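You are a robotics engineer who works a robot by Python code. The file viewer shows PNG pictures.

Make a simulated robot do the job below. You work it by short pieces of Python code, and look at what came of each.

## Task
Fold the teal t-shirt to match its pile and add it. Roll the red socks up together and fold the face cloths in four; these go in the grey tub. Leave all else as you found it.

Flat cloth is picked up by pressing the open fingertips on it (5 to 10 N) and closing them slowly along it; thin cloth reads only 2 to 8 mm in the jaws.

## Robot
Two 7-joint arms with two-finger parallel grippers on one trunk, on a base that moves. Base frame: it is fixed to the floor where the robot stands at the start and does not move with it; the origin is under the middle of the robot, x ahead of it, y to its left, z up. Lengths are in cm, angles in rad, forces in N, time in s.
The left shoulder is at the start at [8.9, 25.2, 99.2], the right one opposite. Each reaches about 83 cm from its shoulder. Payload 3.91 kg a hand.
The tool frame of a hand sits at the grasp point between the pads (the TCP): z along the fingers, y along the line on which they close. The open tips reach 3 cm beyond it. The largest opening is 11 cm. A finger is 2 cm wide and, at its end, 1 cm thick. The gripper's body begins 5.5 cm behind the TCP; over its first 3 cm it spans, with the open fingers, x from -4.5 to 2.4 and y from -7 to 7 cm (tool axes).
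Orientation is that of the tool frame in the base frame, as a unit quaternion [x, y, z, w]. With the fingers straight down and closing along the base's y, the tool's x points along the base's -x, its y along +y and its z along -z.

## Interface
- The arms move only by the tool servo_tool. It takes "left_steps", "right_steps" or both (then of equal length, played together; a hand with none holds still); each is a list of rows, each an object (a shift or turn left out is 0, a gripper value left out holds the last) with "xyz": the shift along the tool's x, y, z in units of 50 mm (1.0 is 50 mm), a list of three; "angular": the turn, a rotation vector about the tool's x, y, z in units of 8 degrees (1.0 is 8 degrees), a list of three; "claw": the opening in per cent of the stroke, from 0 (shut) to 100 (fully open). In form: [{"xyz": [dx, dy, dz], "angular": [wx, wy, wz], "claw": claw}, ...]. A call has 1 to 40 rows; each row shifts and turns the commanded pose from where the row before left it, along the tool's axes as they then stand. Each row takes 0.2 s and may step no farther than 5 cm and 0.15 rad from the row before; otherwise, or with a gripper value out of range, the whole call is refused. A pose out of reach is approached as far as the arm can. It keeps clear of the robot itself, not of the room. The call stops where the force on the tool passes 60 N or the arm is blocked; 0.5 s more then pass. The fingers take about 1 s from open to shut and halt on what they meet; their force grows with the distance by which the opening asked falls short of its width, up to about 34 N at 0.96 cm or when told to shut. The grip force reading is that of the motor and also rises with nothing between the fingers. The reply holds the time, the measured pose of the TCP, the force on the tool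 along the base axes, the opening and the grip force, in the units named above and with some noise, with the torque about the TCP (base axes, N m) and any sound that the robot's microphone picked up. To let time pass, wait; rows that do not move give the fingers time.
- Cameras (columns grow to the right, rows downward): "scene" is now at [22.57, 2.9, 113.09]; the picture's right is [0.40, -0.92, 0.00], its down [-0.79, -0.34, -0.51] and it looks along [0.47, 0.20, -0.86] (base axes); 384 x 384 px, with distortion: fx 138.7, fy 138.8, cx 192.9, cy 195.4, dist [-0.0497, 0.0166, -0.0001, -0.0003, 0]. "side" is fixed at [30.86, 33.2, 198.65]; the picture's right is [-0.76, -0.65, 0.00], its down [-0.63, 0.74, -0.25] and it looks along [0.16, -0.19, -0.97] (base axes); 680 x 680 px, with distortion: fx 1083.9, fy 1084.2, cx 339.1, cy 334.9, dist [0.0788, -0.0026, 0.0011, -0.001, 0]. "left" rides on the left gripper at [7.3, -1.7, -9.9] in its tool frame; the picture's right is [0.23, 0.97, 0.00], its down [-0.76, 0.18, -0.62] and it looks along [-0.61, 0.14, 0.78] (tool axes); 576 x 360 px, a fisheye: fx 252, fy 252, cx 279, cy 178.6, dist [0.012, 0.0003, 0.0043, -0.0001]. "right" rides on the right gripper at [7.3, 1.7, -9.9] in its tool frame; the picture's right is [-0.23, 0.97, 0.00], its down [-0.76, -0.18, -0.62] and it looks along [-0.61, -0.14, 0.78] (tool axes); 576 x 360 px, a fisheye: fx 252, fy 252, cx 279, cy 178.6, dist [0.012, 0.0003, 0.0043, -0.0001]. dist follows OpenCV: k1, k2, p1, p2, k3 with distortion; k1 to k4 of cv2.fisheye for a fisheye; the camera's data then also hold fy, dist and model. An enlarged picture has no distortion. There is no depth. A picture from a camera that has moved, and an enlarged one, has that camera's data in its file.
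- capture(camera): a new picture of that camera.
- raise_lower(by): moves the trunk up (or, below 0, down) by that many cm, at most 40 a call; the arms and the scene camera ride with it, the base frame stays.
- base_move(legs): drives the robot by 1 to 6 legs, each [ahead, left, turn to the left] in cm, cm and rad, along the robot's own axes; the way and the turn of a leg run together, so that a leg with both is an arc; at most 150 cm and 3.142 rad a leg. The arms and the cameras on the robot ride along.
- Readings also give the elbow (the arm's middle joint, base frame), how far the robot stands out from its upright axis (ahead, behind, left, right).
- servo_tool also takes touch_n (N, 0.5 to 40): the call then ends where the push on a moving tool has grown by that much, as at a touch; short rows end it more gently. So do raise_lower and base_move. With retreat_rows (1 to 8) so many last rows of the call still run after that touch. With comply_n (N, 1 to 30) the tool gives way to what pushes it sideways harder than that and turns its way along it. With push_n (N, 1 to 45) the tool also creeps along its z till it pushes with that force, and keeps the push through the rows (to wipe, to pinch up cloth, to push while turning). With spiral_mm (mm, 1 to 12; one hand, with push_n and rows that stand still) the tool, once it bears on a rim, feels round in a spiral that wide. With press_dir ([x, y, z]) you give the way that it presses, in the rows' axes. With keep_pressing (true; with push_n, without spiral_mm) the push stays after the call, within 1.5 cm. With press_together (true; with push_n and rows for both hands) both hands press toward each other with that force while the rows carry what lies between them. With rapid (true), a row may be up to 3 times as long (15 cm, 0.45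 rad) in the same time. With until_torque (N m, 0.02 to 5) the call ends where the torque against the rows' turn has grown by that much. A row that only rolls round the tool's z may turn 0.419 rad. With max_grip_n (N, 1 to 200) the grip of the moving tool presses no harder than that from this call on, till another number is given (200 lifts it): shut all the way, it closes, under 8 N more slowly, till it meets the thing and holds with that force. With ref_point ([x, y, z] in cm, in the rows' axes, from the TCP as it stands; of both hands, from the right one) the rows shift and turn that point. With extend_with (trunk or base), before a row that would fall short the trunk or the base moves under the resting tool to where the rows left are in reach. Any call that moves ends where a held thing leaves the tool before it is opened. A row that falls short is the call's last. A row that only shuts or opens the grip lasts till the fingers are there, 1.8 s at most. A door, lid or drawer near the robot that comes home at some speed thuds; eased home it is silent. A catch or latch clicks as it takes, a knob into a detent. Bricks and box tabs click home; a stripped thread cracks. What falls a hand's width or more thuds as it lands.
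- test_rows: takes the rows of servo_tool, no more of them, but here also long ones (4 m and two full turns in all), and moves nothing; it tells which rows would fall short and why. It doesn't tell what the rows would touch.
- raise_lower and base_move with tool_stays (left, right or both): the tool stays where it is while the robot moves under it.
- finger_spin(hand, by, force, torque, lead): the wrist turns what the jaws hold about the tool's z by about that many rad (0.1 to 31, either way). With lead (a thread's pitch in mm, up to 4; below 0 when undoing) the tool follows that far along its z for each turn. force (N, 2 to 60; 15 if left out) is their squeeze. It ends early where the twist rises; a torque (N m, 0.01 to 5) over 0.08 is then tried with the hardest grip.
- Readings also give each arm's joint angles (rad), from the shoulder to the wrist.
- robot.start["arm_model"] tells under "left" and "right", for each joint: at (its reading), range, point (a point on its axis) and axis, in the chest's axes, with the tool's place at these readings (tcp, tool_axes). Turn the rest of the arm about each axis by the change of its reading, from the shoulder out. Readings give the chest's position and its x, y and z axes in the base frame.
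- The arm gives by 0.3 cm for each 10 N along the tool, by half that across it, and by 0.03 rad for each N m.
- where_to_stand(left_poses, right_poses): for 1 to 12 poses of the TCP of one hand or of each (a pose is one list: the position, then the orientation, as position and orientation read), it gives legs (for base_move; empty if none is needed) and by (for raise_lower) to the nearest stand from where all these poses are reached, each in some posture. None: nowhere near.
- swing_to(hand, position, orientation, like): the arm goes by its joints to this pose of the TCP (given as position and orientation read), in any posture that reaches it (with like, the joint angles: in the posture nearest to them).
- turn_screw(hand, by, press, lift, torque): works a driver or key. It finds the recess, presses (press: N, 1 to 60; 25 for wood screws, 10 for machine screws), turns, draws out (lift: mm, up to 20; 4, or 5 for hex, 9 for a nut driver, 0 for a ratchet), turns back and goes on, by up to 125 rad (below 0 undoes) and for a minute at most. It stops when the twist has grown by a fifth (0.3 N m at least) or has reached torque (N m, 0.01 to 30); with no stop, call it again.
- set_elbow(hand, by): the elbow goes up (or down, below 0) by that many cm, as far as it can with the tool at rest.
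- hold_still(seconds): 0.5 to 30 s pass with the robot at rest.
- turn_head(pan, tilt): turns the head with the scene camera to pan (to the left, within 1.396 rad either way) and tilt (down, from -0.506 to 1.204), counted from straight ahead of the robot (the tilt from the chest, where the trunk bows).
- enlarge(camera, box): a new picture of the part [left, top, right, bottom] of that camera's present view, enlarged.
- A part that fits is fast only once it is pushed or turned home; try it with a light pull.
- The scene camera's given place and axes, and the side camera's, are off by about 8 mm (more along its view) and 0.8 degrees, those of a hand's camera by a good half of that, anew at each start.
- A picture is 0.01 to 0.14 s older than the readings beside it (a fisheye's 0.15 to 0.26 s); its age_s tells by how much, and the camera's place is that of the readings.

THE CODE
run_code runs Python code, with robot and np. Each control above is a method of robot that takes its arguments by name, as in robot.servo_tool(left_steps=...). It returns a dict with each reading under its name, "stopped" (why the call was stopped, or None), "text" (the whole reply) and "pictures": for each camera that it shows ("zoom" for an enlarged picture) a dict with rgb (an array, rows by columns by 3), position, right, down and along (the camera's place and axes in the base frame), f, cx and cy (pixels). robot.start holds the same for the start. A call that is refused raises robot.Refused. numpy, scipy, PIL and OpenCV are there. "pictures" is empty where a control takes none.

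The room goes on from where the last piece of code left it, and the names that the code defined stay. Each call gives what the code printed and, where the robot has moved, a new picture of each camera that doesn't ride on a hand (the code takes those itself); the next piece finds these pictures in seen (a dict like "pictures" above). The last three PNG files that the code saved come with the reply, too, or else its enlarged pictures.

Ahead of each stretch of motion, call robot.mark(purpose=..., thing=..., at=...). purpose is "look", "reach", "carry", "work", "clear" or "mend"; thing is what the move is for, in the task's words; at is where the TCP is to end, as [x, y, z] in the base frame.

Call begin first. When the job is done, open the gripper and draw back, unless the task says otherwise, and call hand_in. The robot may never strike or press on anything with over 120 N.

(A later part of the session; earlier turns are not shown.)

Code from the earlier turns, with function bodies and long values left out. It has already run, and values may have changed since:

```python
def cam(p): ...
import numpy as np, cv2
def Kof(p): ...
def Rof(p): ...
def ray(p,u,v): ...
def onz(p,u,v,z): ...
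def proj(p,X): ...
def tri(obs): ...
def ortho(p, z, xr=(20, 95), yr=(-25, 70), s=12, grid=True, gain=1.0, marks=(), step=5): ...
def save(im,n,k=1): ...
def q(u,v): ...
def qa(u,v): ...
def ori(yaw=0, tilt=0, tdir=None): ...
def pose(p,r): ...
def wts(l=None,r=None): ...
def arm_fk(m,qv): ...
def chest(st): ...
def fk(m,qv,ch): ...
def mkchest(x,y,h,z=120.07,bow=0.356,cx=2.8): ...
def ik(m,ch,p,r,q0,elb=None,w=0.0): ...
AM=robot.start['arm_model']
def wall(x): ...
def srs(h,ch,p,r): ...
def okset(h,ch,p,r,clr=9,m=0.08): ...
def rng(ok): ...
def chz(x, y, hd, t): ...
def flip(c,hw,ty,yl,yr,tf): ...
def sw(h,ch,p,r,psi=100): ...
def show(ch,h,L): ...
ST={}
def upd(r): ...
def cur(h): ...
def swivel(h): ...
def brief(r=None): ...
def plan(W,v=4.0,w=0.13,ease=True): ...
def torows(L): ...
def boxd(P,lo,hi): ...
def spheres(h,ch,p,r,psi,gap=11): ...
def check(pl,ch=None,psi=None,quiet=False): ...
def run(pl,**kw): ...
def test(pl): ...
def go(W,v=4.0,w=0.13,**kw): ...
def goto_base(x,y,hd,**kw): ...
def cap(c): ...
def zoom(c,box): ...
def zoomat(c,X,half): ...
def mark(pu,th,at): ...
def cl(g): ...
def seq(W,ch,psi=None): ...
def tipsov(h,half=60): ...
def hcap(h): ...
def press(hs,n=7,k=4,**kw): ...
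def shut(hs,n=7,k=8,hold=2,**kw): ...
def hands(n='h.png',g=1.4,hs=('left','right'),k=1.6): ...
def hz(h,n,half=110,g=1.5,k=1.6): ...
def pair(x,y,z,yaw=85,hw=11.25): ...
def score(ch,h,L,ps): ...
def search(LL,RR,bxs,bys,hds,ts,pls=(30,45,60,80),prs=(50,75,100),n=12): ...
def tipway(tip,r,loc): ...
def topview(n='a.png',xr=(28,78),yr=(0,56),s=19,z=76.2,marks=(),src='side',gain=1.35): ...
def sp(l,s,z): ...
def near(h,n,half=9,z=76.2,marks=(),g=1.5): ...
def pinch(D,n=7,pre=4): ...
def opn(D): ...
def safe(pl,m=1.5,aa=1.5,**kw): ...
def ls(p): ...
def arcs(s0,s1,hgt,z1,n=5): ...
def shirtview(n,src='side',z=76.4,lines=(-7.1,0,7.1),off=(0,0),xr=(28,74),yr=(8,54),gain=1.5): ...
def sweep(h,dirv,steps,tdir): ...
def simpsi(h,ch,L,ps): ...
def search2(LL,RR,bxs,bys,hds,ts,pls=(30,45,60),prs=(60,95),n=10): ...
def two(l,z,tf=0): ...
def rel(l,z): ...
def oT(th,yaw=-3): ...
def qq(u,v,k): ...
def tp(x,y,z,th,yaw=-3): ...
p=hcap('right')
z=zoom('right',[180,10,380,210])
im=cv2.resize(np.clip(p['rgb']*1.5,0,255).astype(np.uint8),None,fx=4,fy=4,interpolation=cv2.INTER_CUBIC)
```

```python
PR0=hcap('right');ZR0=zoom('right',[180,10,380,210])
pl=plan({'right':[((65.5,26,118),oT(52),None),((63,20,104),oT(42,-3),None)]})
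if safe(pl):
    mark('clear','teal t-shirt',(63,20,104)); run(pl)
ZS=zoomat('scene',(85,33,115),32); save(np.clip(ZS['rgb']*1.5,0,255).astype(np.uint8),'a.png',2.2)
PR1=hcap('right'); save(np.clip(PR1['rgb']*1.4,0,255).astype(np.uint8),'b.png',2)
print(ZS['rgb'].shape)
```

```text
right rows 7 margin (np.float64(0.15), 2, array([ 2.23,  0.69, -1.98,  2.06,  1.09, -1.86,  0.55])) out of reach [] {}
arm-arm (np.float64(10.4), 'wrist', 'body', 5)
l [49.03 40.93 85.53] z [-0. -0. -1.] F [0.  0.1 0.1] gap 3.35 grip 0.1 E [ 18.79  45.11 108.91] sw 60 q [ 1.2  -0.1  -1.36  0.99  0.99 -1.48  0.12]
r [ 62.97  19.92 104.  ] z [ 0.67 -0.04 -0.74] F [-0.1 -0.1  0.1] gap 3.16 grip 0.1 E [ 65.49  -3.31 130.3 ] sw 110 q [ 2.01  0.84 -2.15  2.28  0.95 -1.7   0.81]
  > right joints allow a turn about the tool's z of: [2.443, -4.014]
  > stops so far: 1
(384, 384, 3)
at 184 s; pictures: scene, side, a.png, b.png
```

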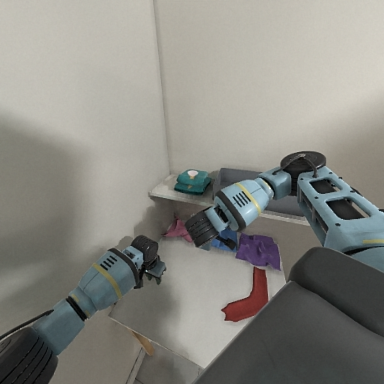

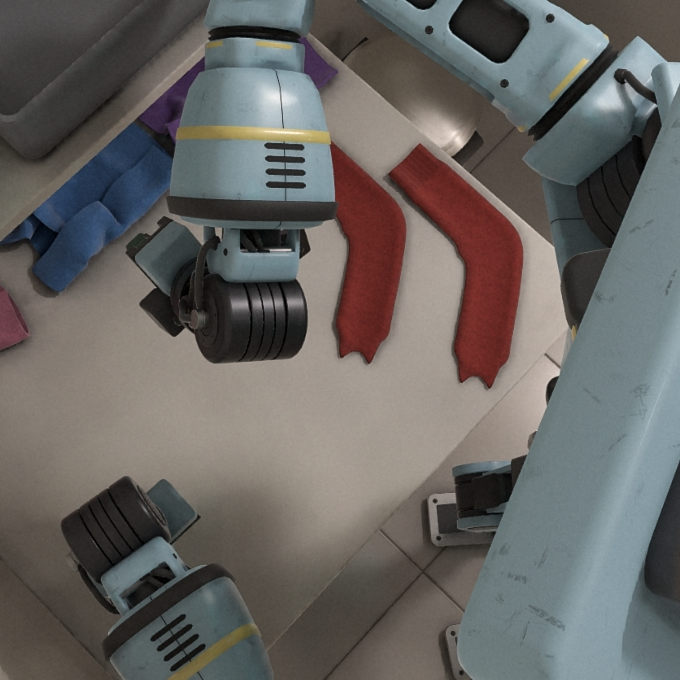

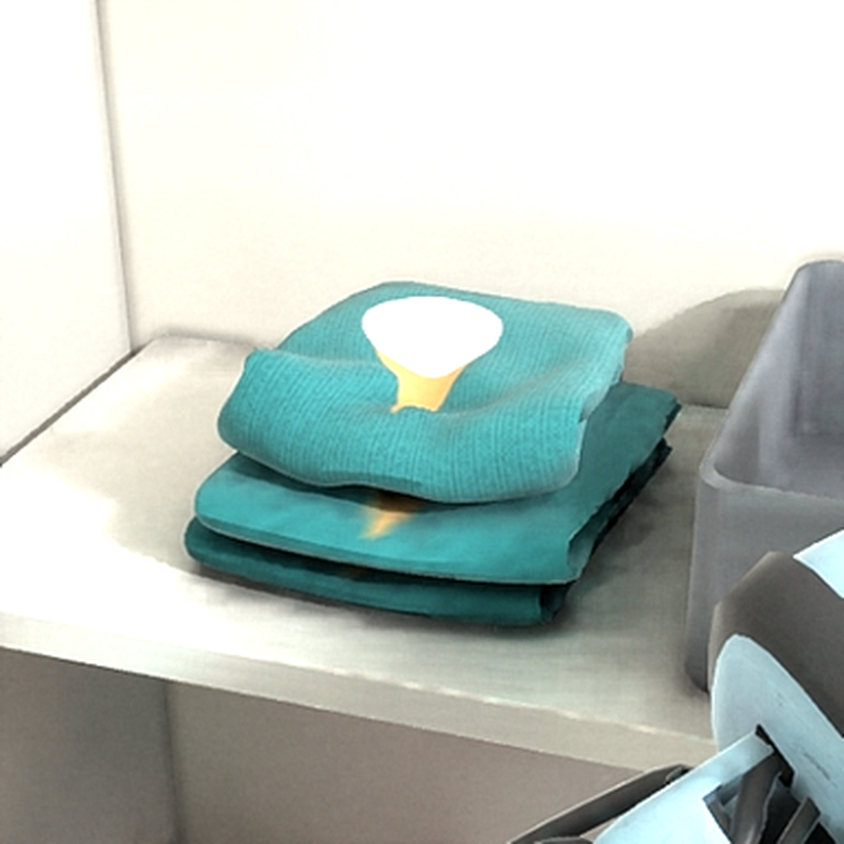

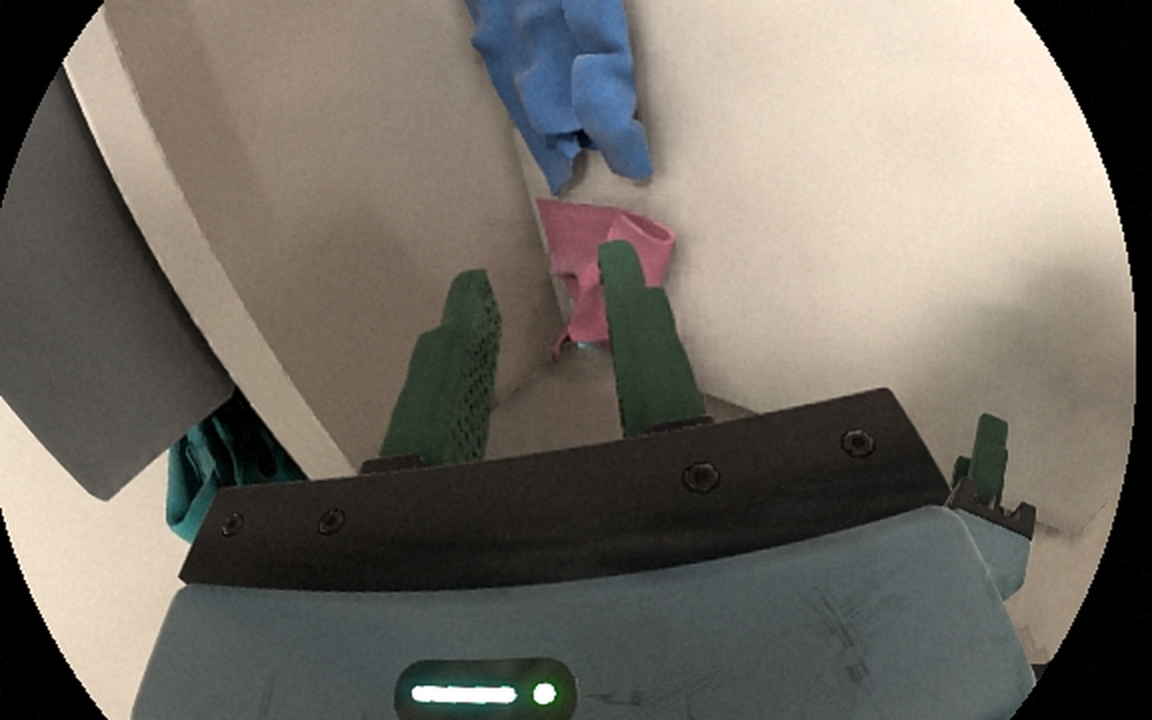

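```python
k1=2.2;k2=1000/576
def T2(a,b): 
    return tri([(ZS,(a[0]+.5)/k1-.5,(a[1]+.5)/k1-.5),(ZR0,(b[0]+.5)/k2-.5,(b[1]+.5)/k2-.5)])
for n,a,b in [('pile star',(372,538),(665,625)),('pile FR',(571,580),(622,237)),('pile BR',(680,402),(295,232)),
  ('star tip',(393,410),(468,652)),('BR',(632,325),(232,345)),('FR',(578,470),(470,335)),('FL top',(250,352),(465,858)),('FL low',(222,430),(590,850)),('circ R',(502,328),(300,527)),('circ-star R',(468,364),(352,552)),('circ-star L',(380,358),(398,685))]:
    print(n,*T2(a,b))
z=zoomat('scene',(85,33,115.5),20); save(np.clip(z['rgb']*1.4,0,255).astype(np.uint8),'a.png',1000/z['rgb'].shape[0])
z=zoom('right',[50,175,170,295]); save(np.clip(z['rgb']*2.2,0,255).astype(np.uint8),'b.png',900/z['rgb'].shape[0]); ZR1=z
```

```text
pile star [ 78.61  33.5  113.61] [0.0, 0.0]
pile FR [ 75.61  25.31 115.01] [0.24, 0.24]
pile BR [ 87.65  24.   116.13] [0.13, 0.13]
star tip [ 83.61  34.21 116.47] [0.11, 0.11]
BR [ 89.58  26.18 118.17] [0.31, 0.31]
FR [ 74.72  25.38 119.1 ] [0.27, 0.27]
FL top [ 82.31  39.27 118.84] [0.22, 0.22]
FL low [ 81.05  40.18 115.86] [0.04, 0.04]
circ R [ 87.37  30.7  118.61] [0.34, 0.34]
circ-star R [ 85.27  31.36 118.02] [0.45, 0.45]
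circ-star L [ 84.89  34.93 118.1 ] [0.31, 0.31]
at 184 s; pictures: a.png, b.png
```

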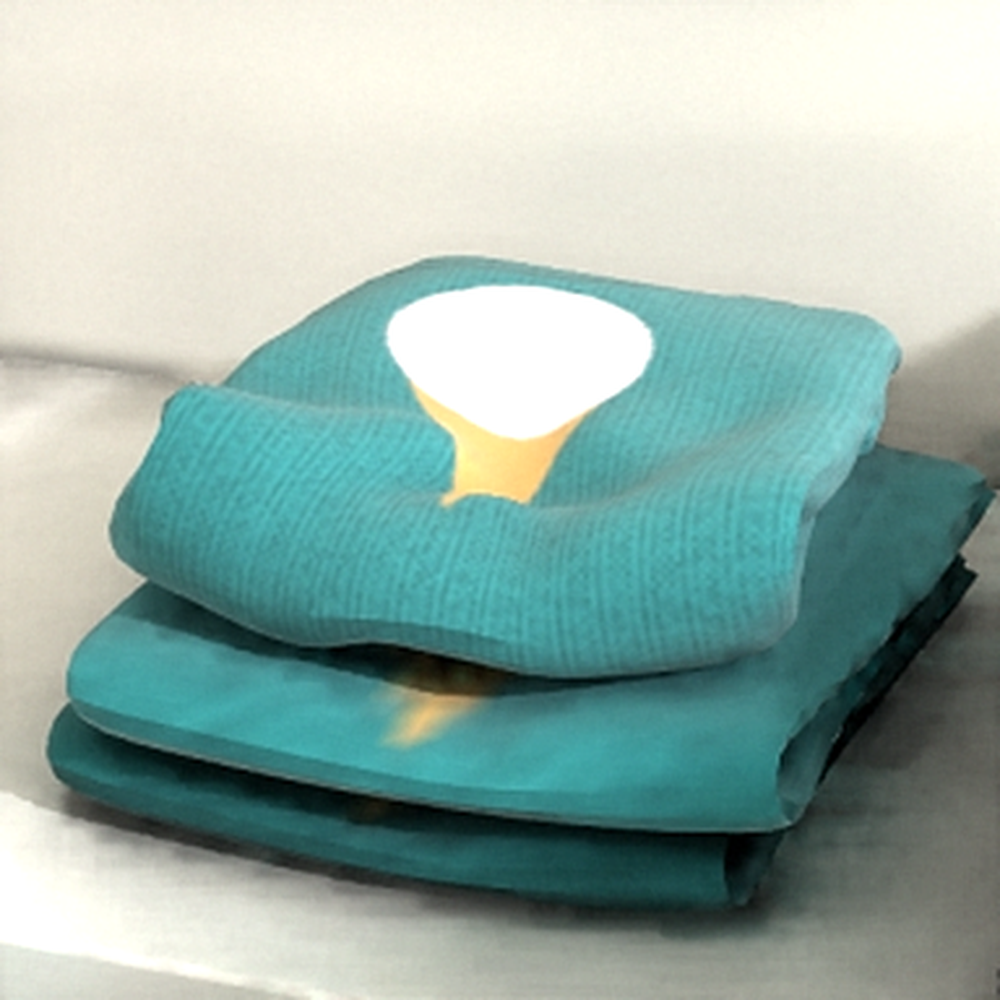

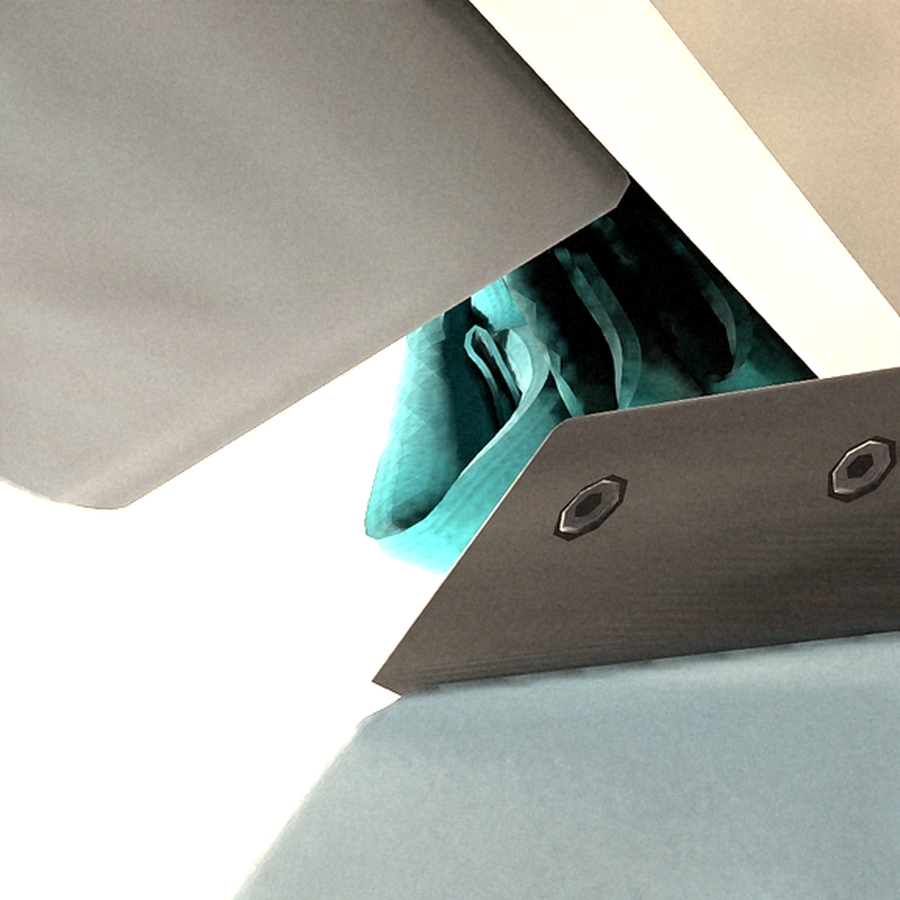

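```python
k3=900/ZR1['rgb'].shape[0]
def U(p,a,k): return (p,(a[0]+.5)/k-.5,(a[1]+.5)/k-.5)
print(ZR1['position'],ZR0['position'])
print('FR tip',*tri([U(ZR0,(455,330),k2),U(ZR1,(370,530),k3)]))
print('FR tip',*tri([U(ZS,(582,425),k1),U(ZR1,(370,530),k3)]))
print('FR tip',*tri([U(ZS,(578,470),k1),U(ZR1,(410,530),k3)]))
print('pile FR',*tri([U(ZR0,(610,235),k2),U(ZR1,(612,410),k3)]))
ims=[ortho(ZS,zz,(72,102),(20,46),20,gain=1.4) for zz in (114.4,116.5,118.5)]
save(np.hstack(ims),'a.png')
ims=[ortho(ZR0,zz,(72,102),(20,46),20,gain=1.6) for zz in (114.4,116.5,118.5)]
save(np.hstack(ims),'b.png')
```

```text
[ 54.66  13.09 110.26] [ 59.97  23.12 126.54]
FR tip [ 77.83  25.21 117.77] [0.65, 0.65]
FR tip [ 80.01  25.97 118.58] [0.33, 0.33]
FR tip [ 78.38  25.68 117.7 ] [0.35, 0.35]
pile FR [ 77.53  25.27 114.03] [0.02, 0.02]
at 184 s; pictures: a.png, b.png
```

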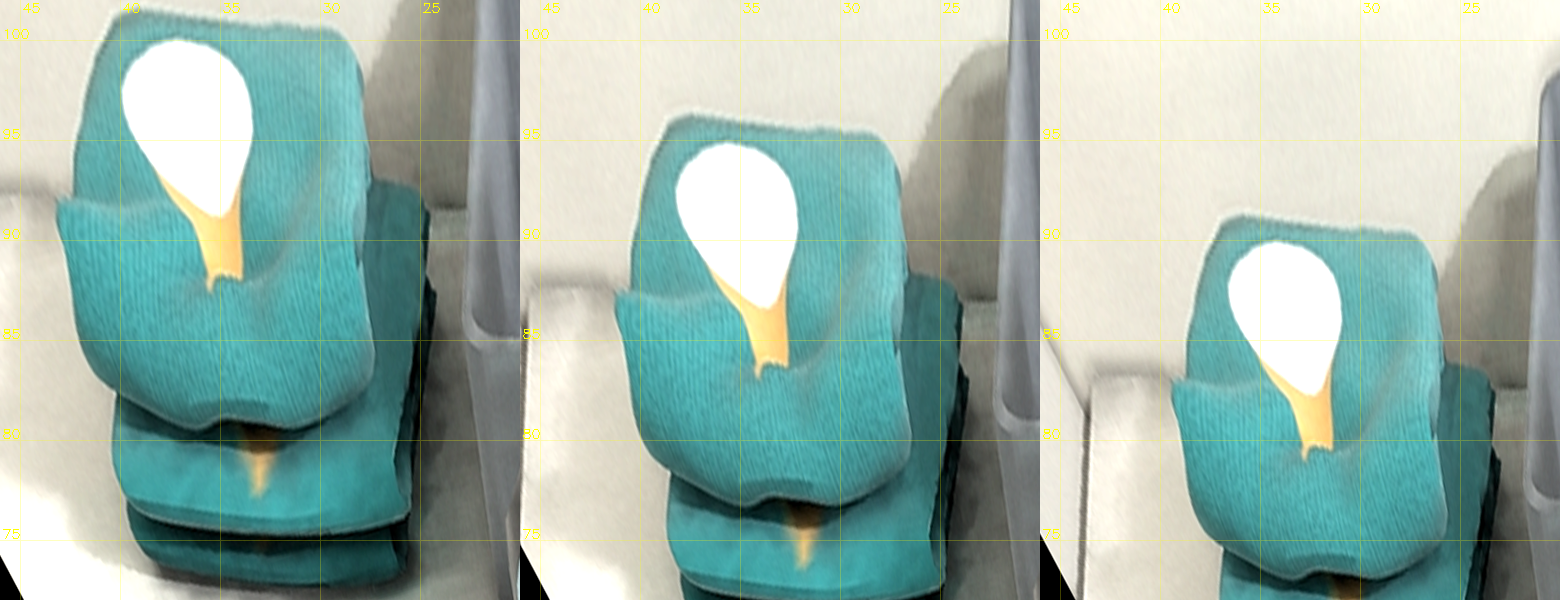

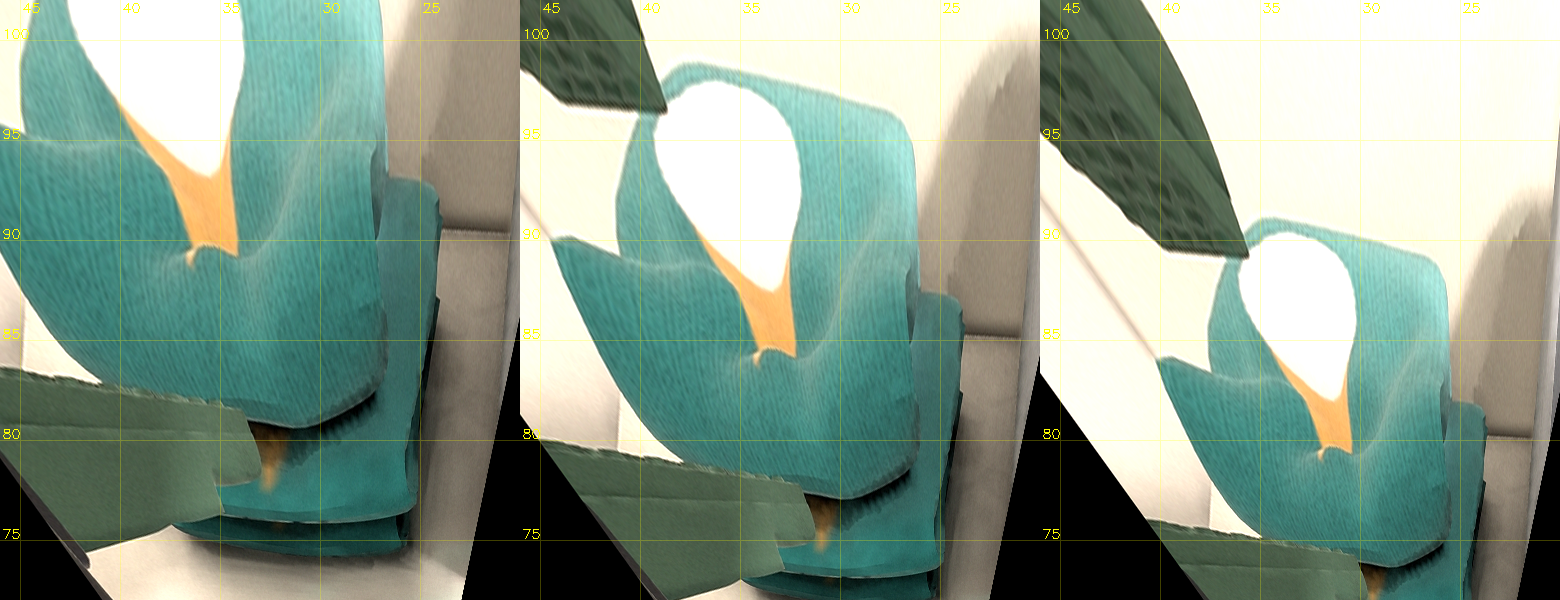

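```python
print((oT(58)*ori(87,58,-3).inv()).magnitude())
def oU(th,yaw=-3): return ori(180+yaw,th,yaw)
Rp=oU(62)
tipP=np.array([81.0,32.8,121.5])
tcpP=tipP-Rp.apply([0,0,3])
W={'right':[((66,26,117),ori(120,54,-3),cl(5)),((71,31.5,124),ori(165,60,-3),cl(7.5)),(tcpP,Rp,cl(7.5))]}
pl=plan(W);print(tcpP,safe(pl))
print(tcpP+Rp.apply([7.3,1.7,-9.9]))
```

```text
0.0
right rows 14 margin (np.float64(0.13), 7, array([ 2.2 ,  0.67, -1.97,  2.01,  1.04, -1.87, -0.26])) out of reach [] {}
arm-arm (np.float64(10.5), 'wrist', 'body', 1)
[ 78.35  32.94 122.91] True
[ 72.96  31.52 134.  ]
at 184 s; pictures: scene, side
```

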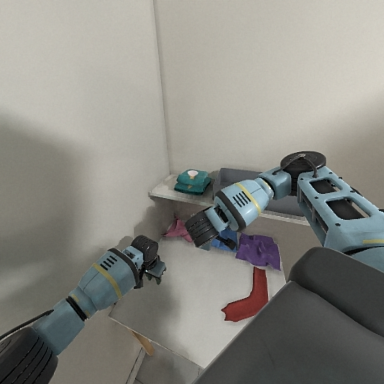

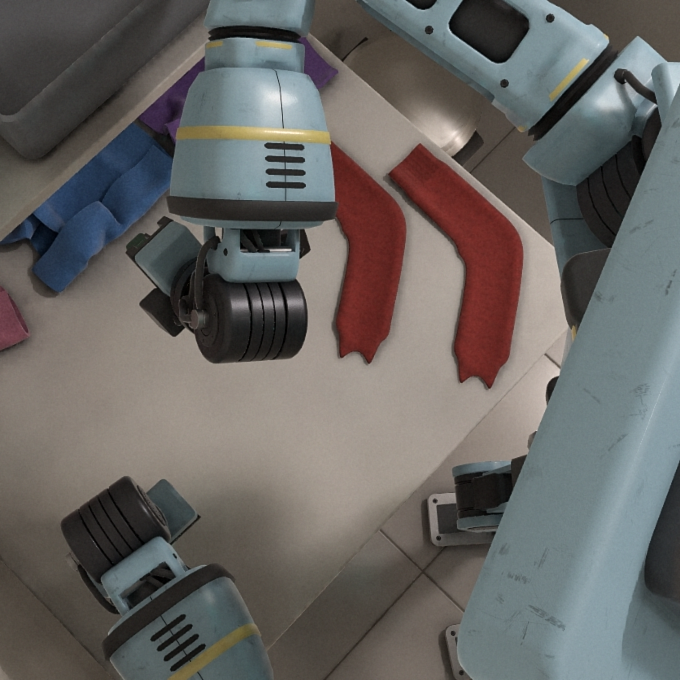

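```python
mark('reach','teal t-shirt',tcpP); run(pl)
PR2=hcap('right'); save(np.clip(PR2['rgb']*1.4,0,255).astype(np.uint8),'a.png',2)
ims=[ortho(PR2,zz,(72,102),(20,46),20,gain=1.5) for zz in (114.4,116.5,118.5)]
save(np.hstack(ims),'b.png')
ZR2=zoomat('right',(86,32.5,117),110); save(np.clip(ZR2['rgb']*1.5,0,255).astype(np.uint8),'c.png',1000/ZR2['rgb'].shape[0])
```

```text
l [49.03 40.94 85.5 ] z [-0. -0. -1.] F [-0.1  0.3  0.1] gap 3.35 grip 0.1 E [ 18.79  45.2  108.9 ] sw 60 q [ 1.2  -0.1  -1.36  0.99  0.99 -1.49  0.12]
r [ 78.36  33.09 122.85] z [ 0.88 -0.05 -0.47] F [-0.2  0.1  0.1] gap 7.56 grip 0.1 E [ 61.42   3.99 139.1 ] sw 120 q [ 2.29  0.55 -2.19  1.57  0.99 -1.55 -1.26]
  > right joints allow a turn about the tool's z of: [5.76, -1.745]
  > stops so far: 1
at 187 s; pictures: scene, side, a.png, b.png, c.png
```

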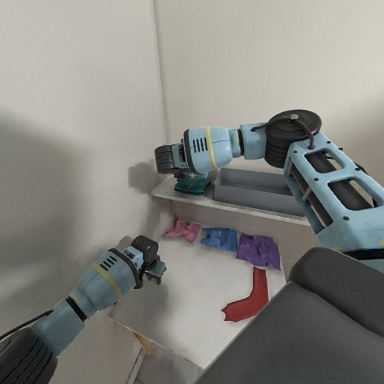

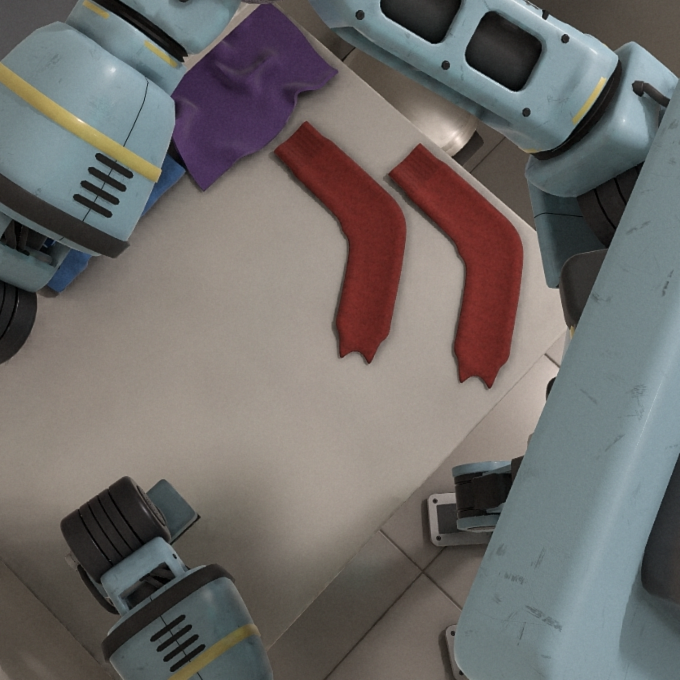

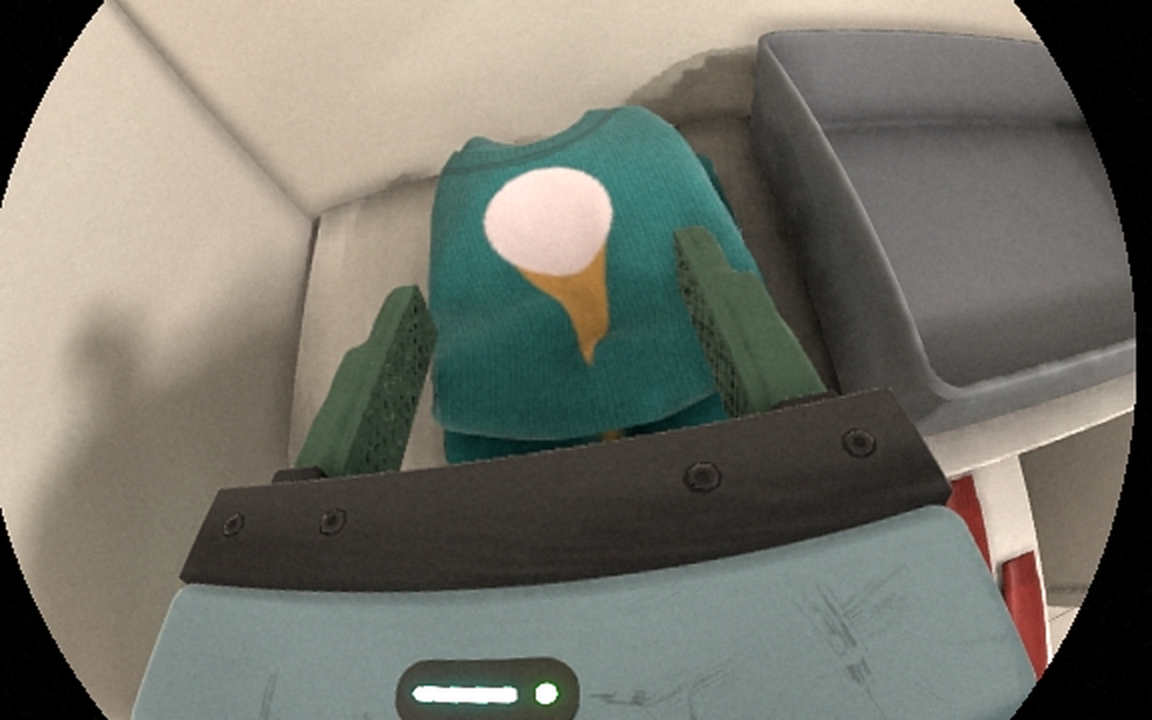

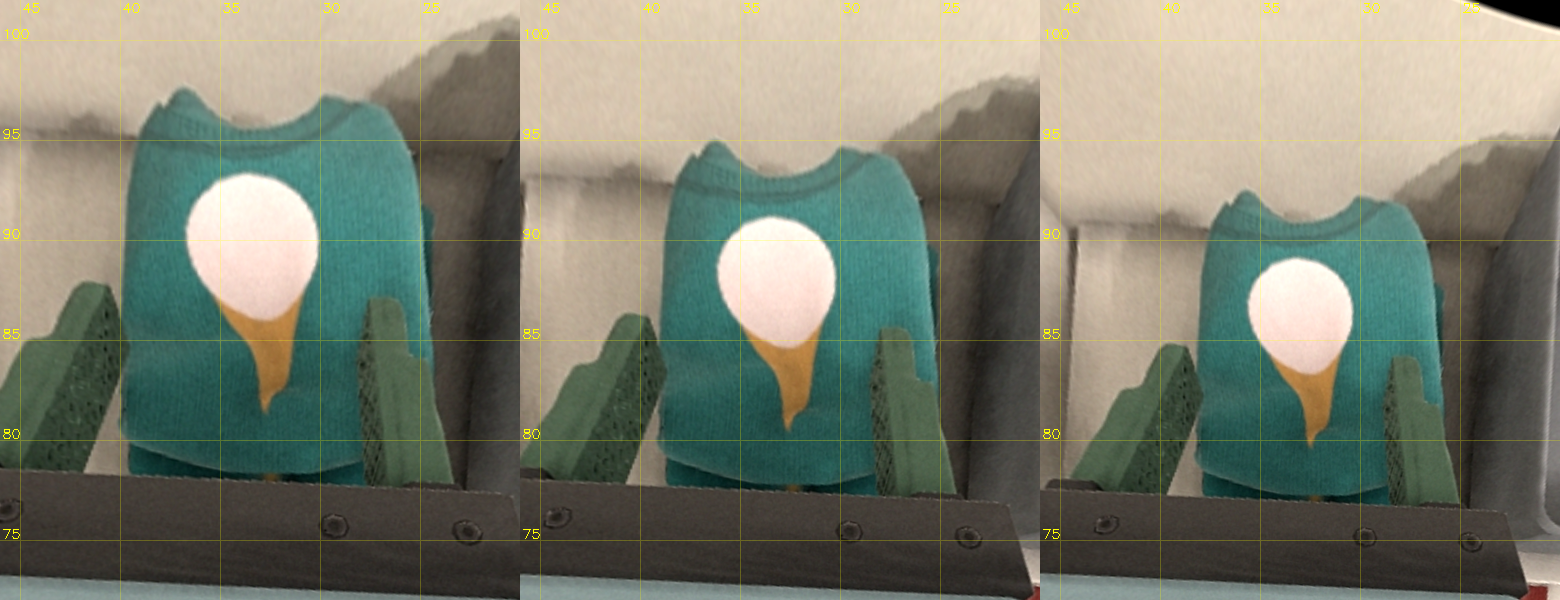

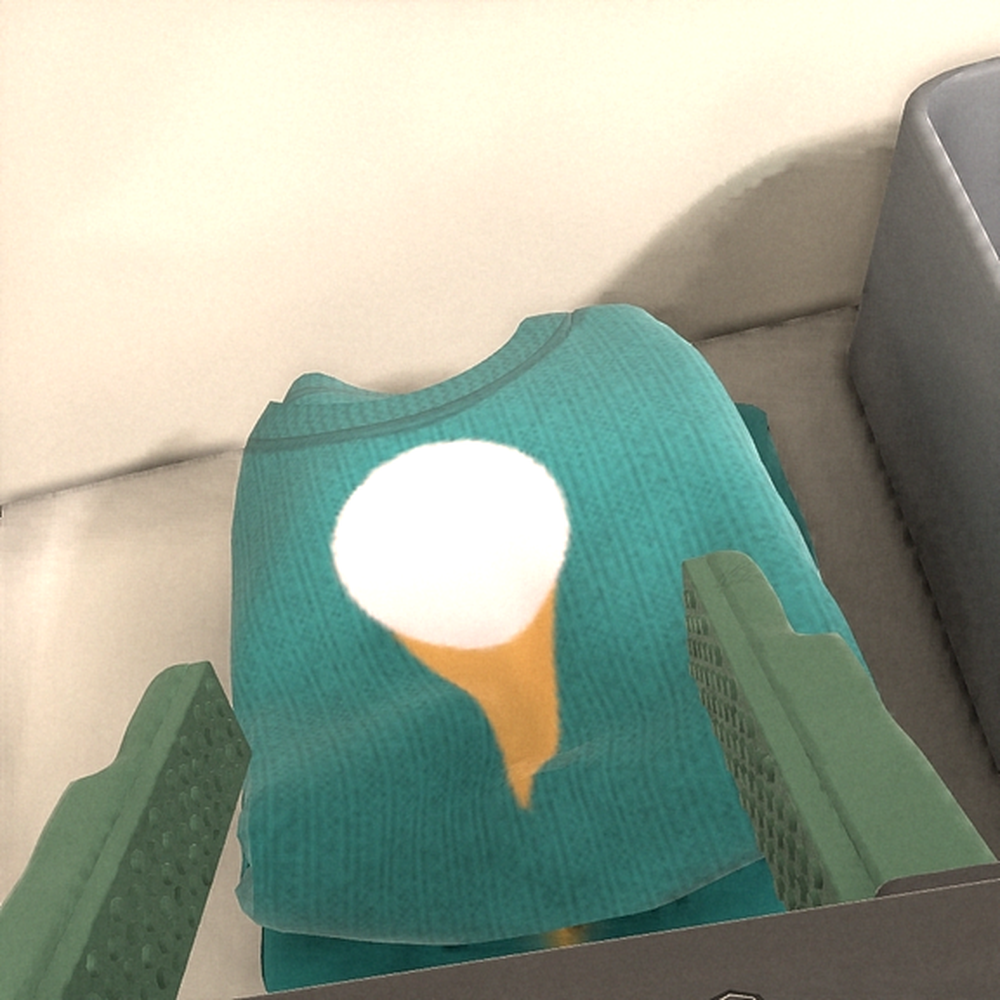

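```python
p0=cur('right')[0]
tg=np.array([78.2,32.3,117.6])
pl=plan({'right':[((78.3,32.4,120.5),Rp,cl(8)),(tg,Rp,cl(8))]},v=1.0)
if safe(pl):
    mark('work','teal t-shirt',tg); r=run(pl,touch_n=5)
z=zoomat('right',(86,32.5,117),130); save(np.clip(z['rgb']*1.5,0,255).astype(np.uint8),'c.png',1000/z['rgb'].shape[0])
z=zoomat('scene',(83,33,115.5),24); save(np.clip(z['rgb']*1.4,0,255).astype(np.uint8),'a.png',900/z['rgb'].shape[0])
```

```text
right rows 7 margin (np.float64(0.37), 7, array([ 2.19,  0.57, -2.2 ,  1.63,  0.9 , -1.56, -1.16])) out of reach [] {'tub': (5.7, 'body', 7)}
arm-arm (np.float64(14.4), 'wrist', 'wrist', 7)
STOPPED: stopped in row 7 (right hand): the force on the tool changed by as much as was asked; the commanded pose now lies on the row's line, as far along as the tool got
l [49.01 40.91 85.52] z [-0. -0. -1.] F [ 0.1  0.2 -0.1] gap 3.35 grip 0.0 E [ 18.8  45.3 108.8] sw 60 q [ 1.2  -0.1  -1.36  1.    0.99 -1.49  0.13]
r [ 78.19  32.31 118.22] z [ 0.89 -0.04 -0.46] F [ 0.3 -0.5  2.9] gap 7.88 grip 0.5 E [ 62.59   3.81 136.4 ] sw 120 q [ 2.2   0.58 -2.19  1.64  0.9  -1.57 -1.18]
  > right joints allow a turn about the tool's z of: [5.585, -1.92]
  > stops so far: 1
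  > stopped in row 7 (right hand): the force on the tool changed by as much as was asked; the commanded pose now lies on the row's line, as far along as the tool got
at 190 s; pictures: scene, side, c.png, a.png
```

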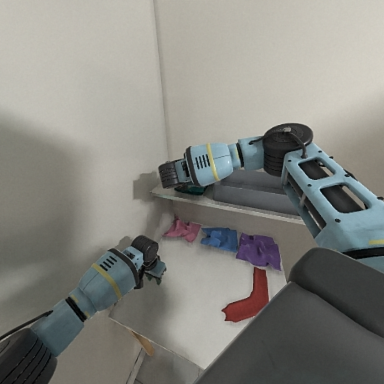

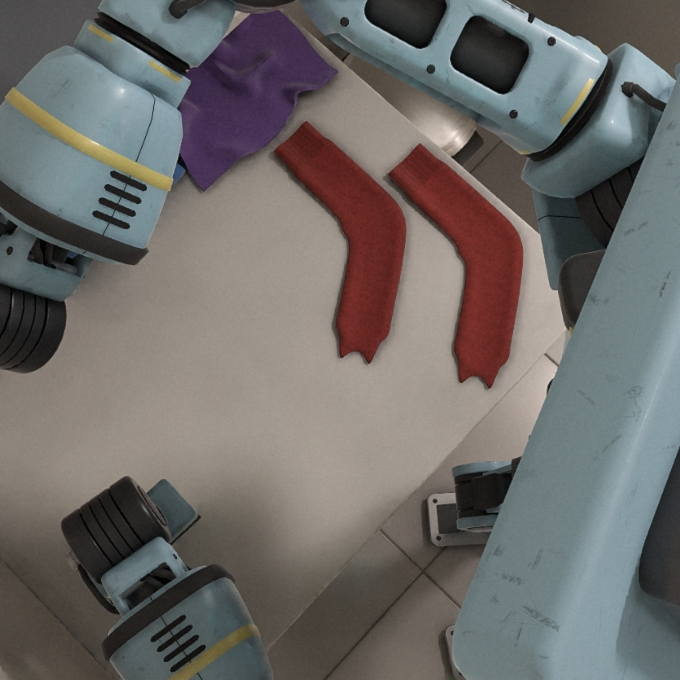

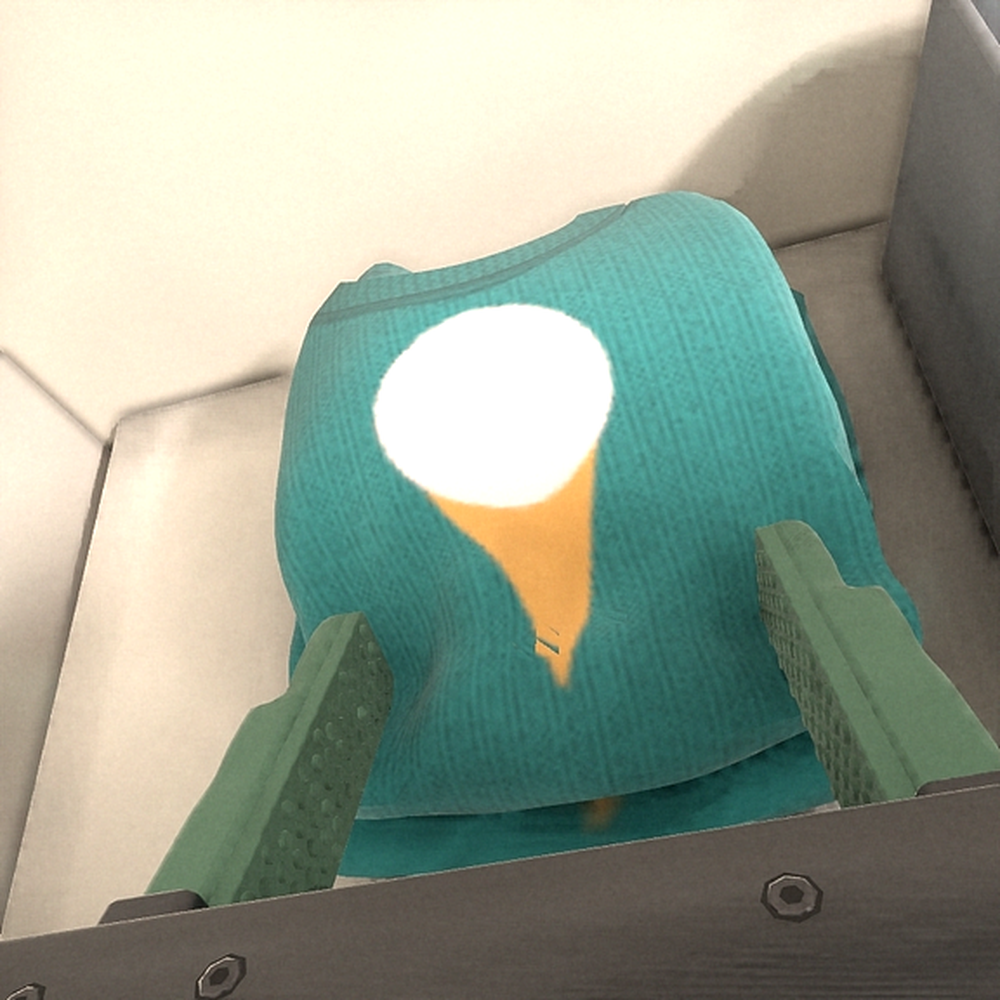

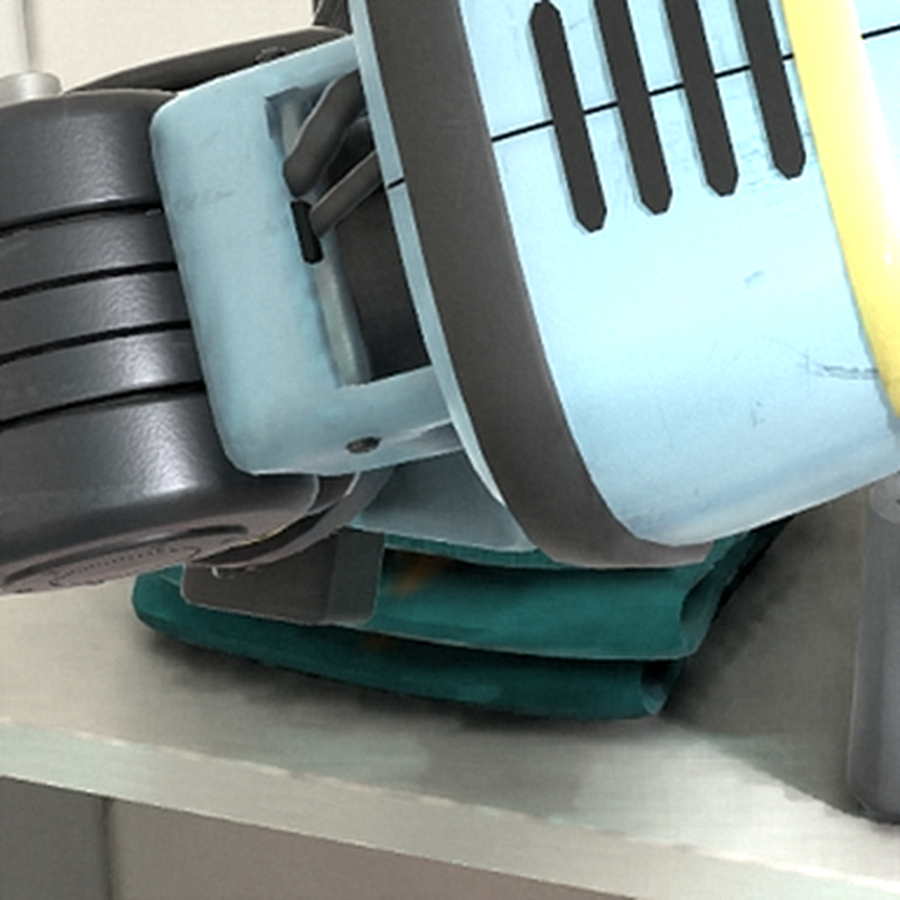

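```python
topview('a.png',xr=(28,80),yr=(-22,18),s=22,z=76.3,src='side',gain=1.5)
for h in('left','right'): print(h,np.array(AM[h]['range']).round(2).tolist())
z=zoom('side',[260,100,560,400]); save(np.clip(z['rgb']*1.7,0,255).astype(np.uint8),'b.png',1100/z['rgb'].shape[0]); ZSK=z
```

```text
left [[-1.15, 2.97], [-0.4, 2.57], [-2.57, 2.57], [0.03, 2.51], [-2.86, 2.86], [-2.01, 2.01], [-3.0, 3.0]]
right [[-1.15, 2.97], [-0.4, 2.57], [-2.57, 2.57], [0.03, 2.51], [-2.86, 2.86], [-2.01, 2.01], [-3.0, 3.0]]
at 190 s; pictures: a.png, b.png
```

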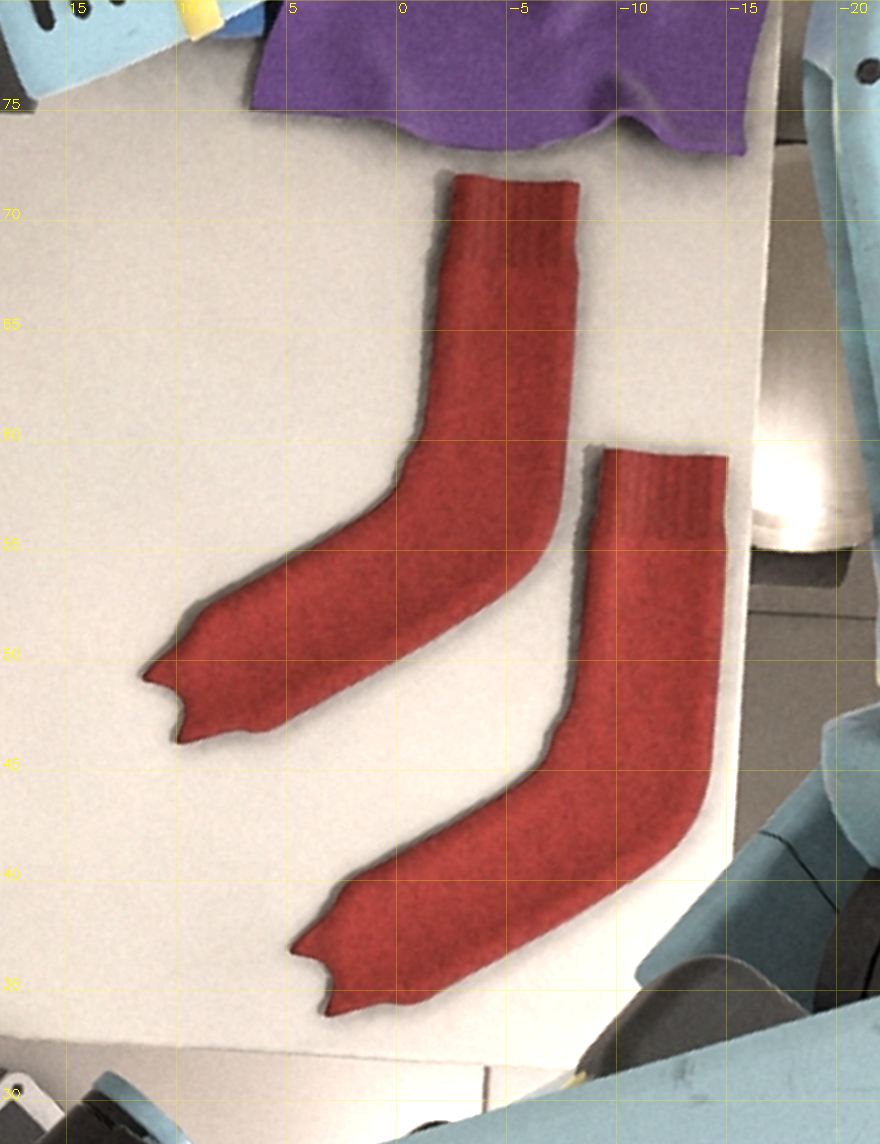

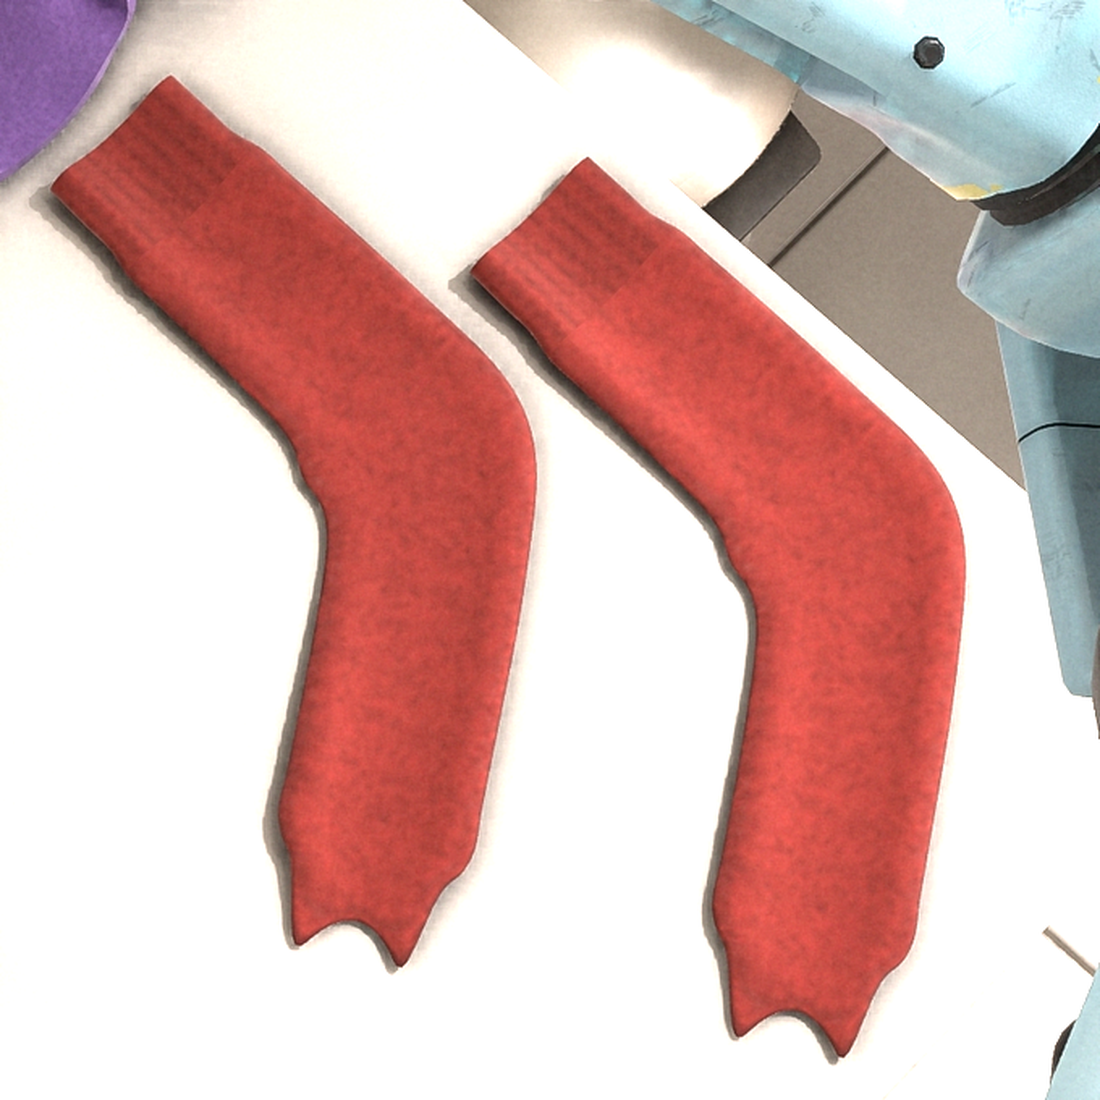

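```python
LA=[(np.array([37,1.2,79.1]),ori(31.5)),(np.array([43,5,86.]),ori(31.5)),(np.array([48,8,79.5]),ori(31.5))]
RA=[(np.array([57,-12,79.1]),ori(85)),(np.array([63,-8,86.]),ori(85)),(np.array([69.5,-5.3,79.1]),ori(85))]
print(simpsi('left',chz(12,8,15,15),LA,60), simpsi('right',chz(12,8,15,15),RA,100))
for b in ((13,10),(10,5),(8,3)):
  for hd in (0,10,20,30):
    s=''
    for t in (10,15,20,25):
        ch=chz(b[0],b[1],hd,t)
        a=simpsi('left',ch,LA,60);c=simpsi('right',ch,RA,90)
        f=lambda a:'%5.1f/%5.2f'%(a[0],a[1]) if a is not None else '     -     '
        s+=' | t%d L%s R%s'%(t,f(a),f(c))
    print(b,hd,s)
```

```text
(np.float64(11.2), np.float64(0.22), [60, 70, 70]) (np.float64(3.0), np.float64(0.4), [100, 100, 100])
(13, 10) 0  | t10 L  9.9/ 0.26 R  5.5/ 0.49 | t15 L  9.9/ 0.25 R  5.2/ 0.56 | t20 L 10.3/ 0.28 R  5.1/ 0.63 | t25 L 11.2/ 0.33 R  5.1/ 0.53
(13, 10) 10  | t10 L 14.4/-0.01 R  4.8/ 0.33 | t15 L 10.4/ 0.22 R  4.4/ 0.44 | t20 L 11.5/ 0.24 R  4.2/ 0.57 | t25 L 12.6/ 0.25 R  4.1/ 0.70
(13, 10) 20  | t10 L 14.5/-0.14 R  4.4/ 0.19 | t15 L 15.7/-0.17 R  3.9/ 0.30 | t20 L 17.0/-0.19 R  3.6/ 0.43 | t25 L 18.6/-0.21 R  3.4/ 0.58
(13, 10) 30  | t10 L 15.4/-0.26 R  4.2/ 0.09 | t15 L 16.6/-0.29 R  3.7/ 0.19 | t20 L 18.1/-0.31 R  3.3/ 0.32 | t25 L 19.9/-0.33 R  2.9/ 0.47
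(10, 5) 0  | t10 L 10.0/ 0.25 R  5.8/ 0.49 | t15 L 10.4/ 0.24 R  5.6/ 0.57 | t20 L 11.2/ 0.28 R  5.7/ 0.46 | t25 L 12.6/ 0.32 R  6.1/ 0.08
(10, 5) 10  | t10 L 10.6/ 0.27 R  4.9/ 0.46 | t15 L 11.4/ 0.26 R  4.6/ 0.56 | t20 L 13.0/ 0.24 R  4.5/ 0.63 | t25 L 14.3/ 0.34 R  4.6/ 0.56
(10, 5) 20  | t10 L 11.0/ 0.21 R  4.3/ 0.30 | t15 L 12.4/ 0.23 R  3.9/ 0.41 | t20 L 14.9/ 0.26 R  3.6/ 0.54 | t25 L 16.0/ 0.26 R  3.5/ 0.70
(10, 5) 30  | t10 L 16.7/-0.12 R  4.0/ 0.18 | t15 L 18.1/-0.14 R  3.5/ 0.28 | t20 L 19.5/-0.17 R  3.1/ 0.41 | t25 L 20.9/-0.19 R  2.9/ 0.57
(8, 3) 0  | t10 L 10.3/ 0.26 R  6.2/ 0.50 | t15 L 11.0/ 0.24 R  6.1/ 0.48 | t20 L 12.0/ 0.28 R  6.4/ 0.19 | t25 L 13.6/ 0.32 R     -     
(8, 3) 10  | t10 L 11.2/ 0.27 R  5.2/ 0.49 | t15 L 11.8/ 0.26 R  5.0/ 0.56 | t20 L 14.1/ 0.24 R  4.9/ 0.62 | t25 L 15.3/ 0.35 R  5.1/ 0.35
(8, 3) 20  | t10 L 11.0/ 0.24 R  4.5/ 0.38 | t15 L 12.5/ 0.23 R  4.2/ 0.49 | t20 L 15.7/ 0.27 R  4.0/ 0.62 | t25 L 17.0/ 0.30 R  3.9/ 0.69
(8, 3) 30  | t10 L 17.7/-0.06 R  4.1/ 0.25 | t15 L 19.0/-0.09 R  3.7/ 0.36 | t20 L 20.3/-0.11 R  3.3/ 0.49 | t25 L 21.7/-0.14 R  3.1/ 0.64
at 190 s; pictures: none, as the robot has not moved
```

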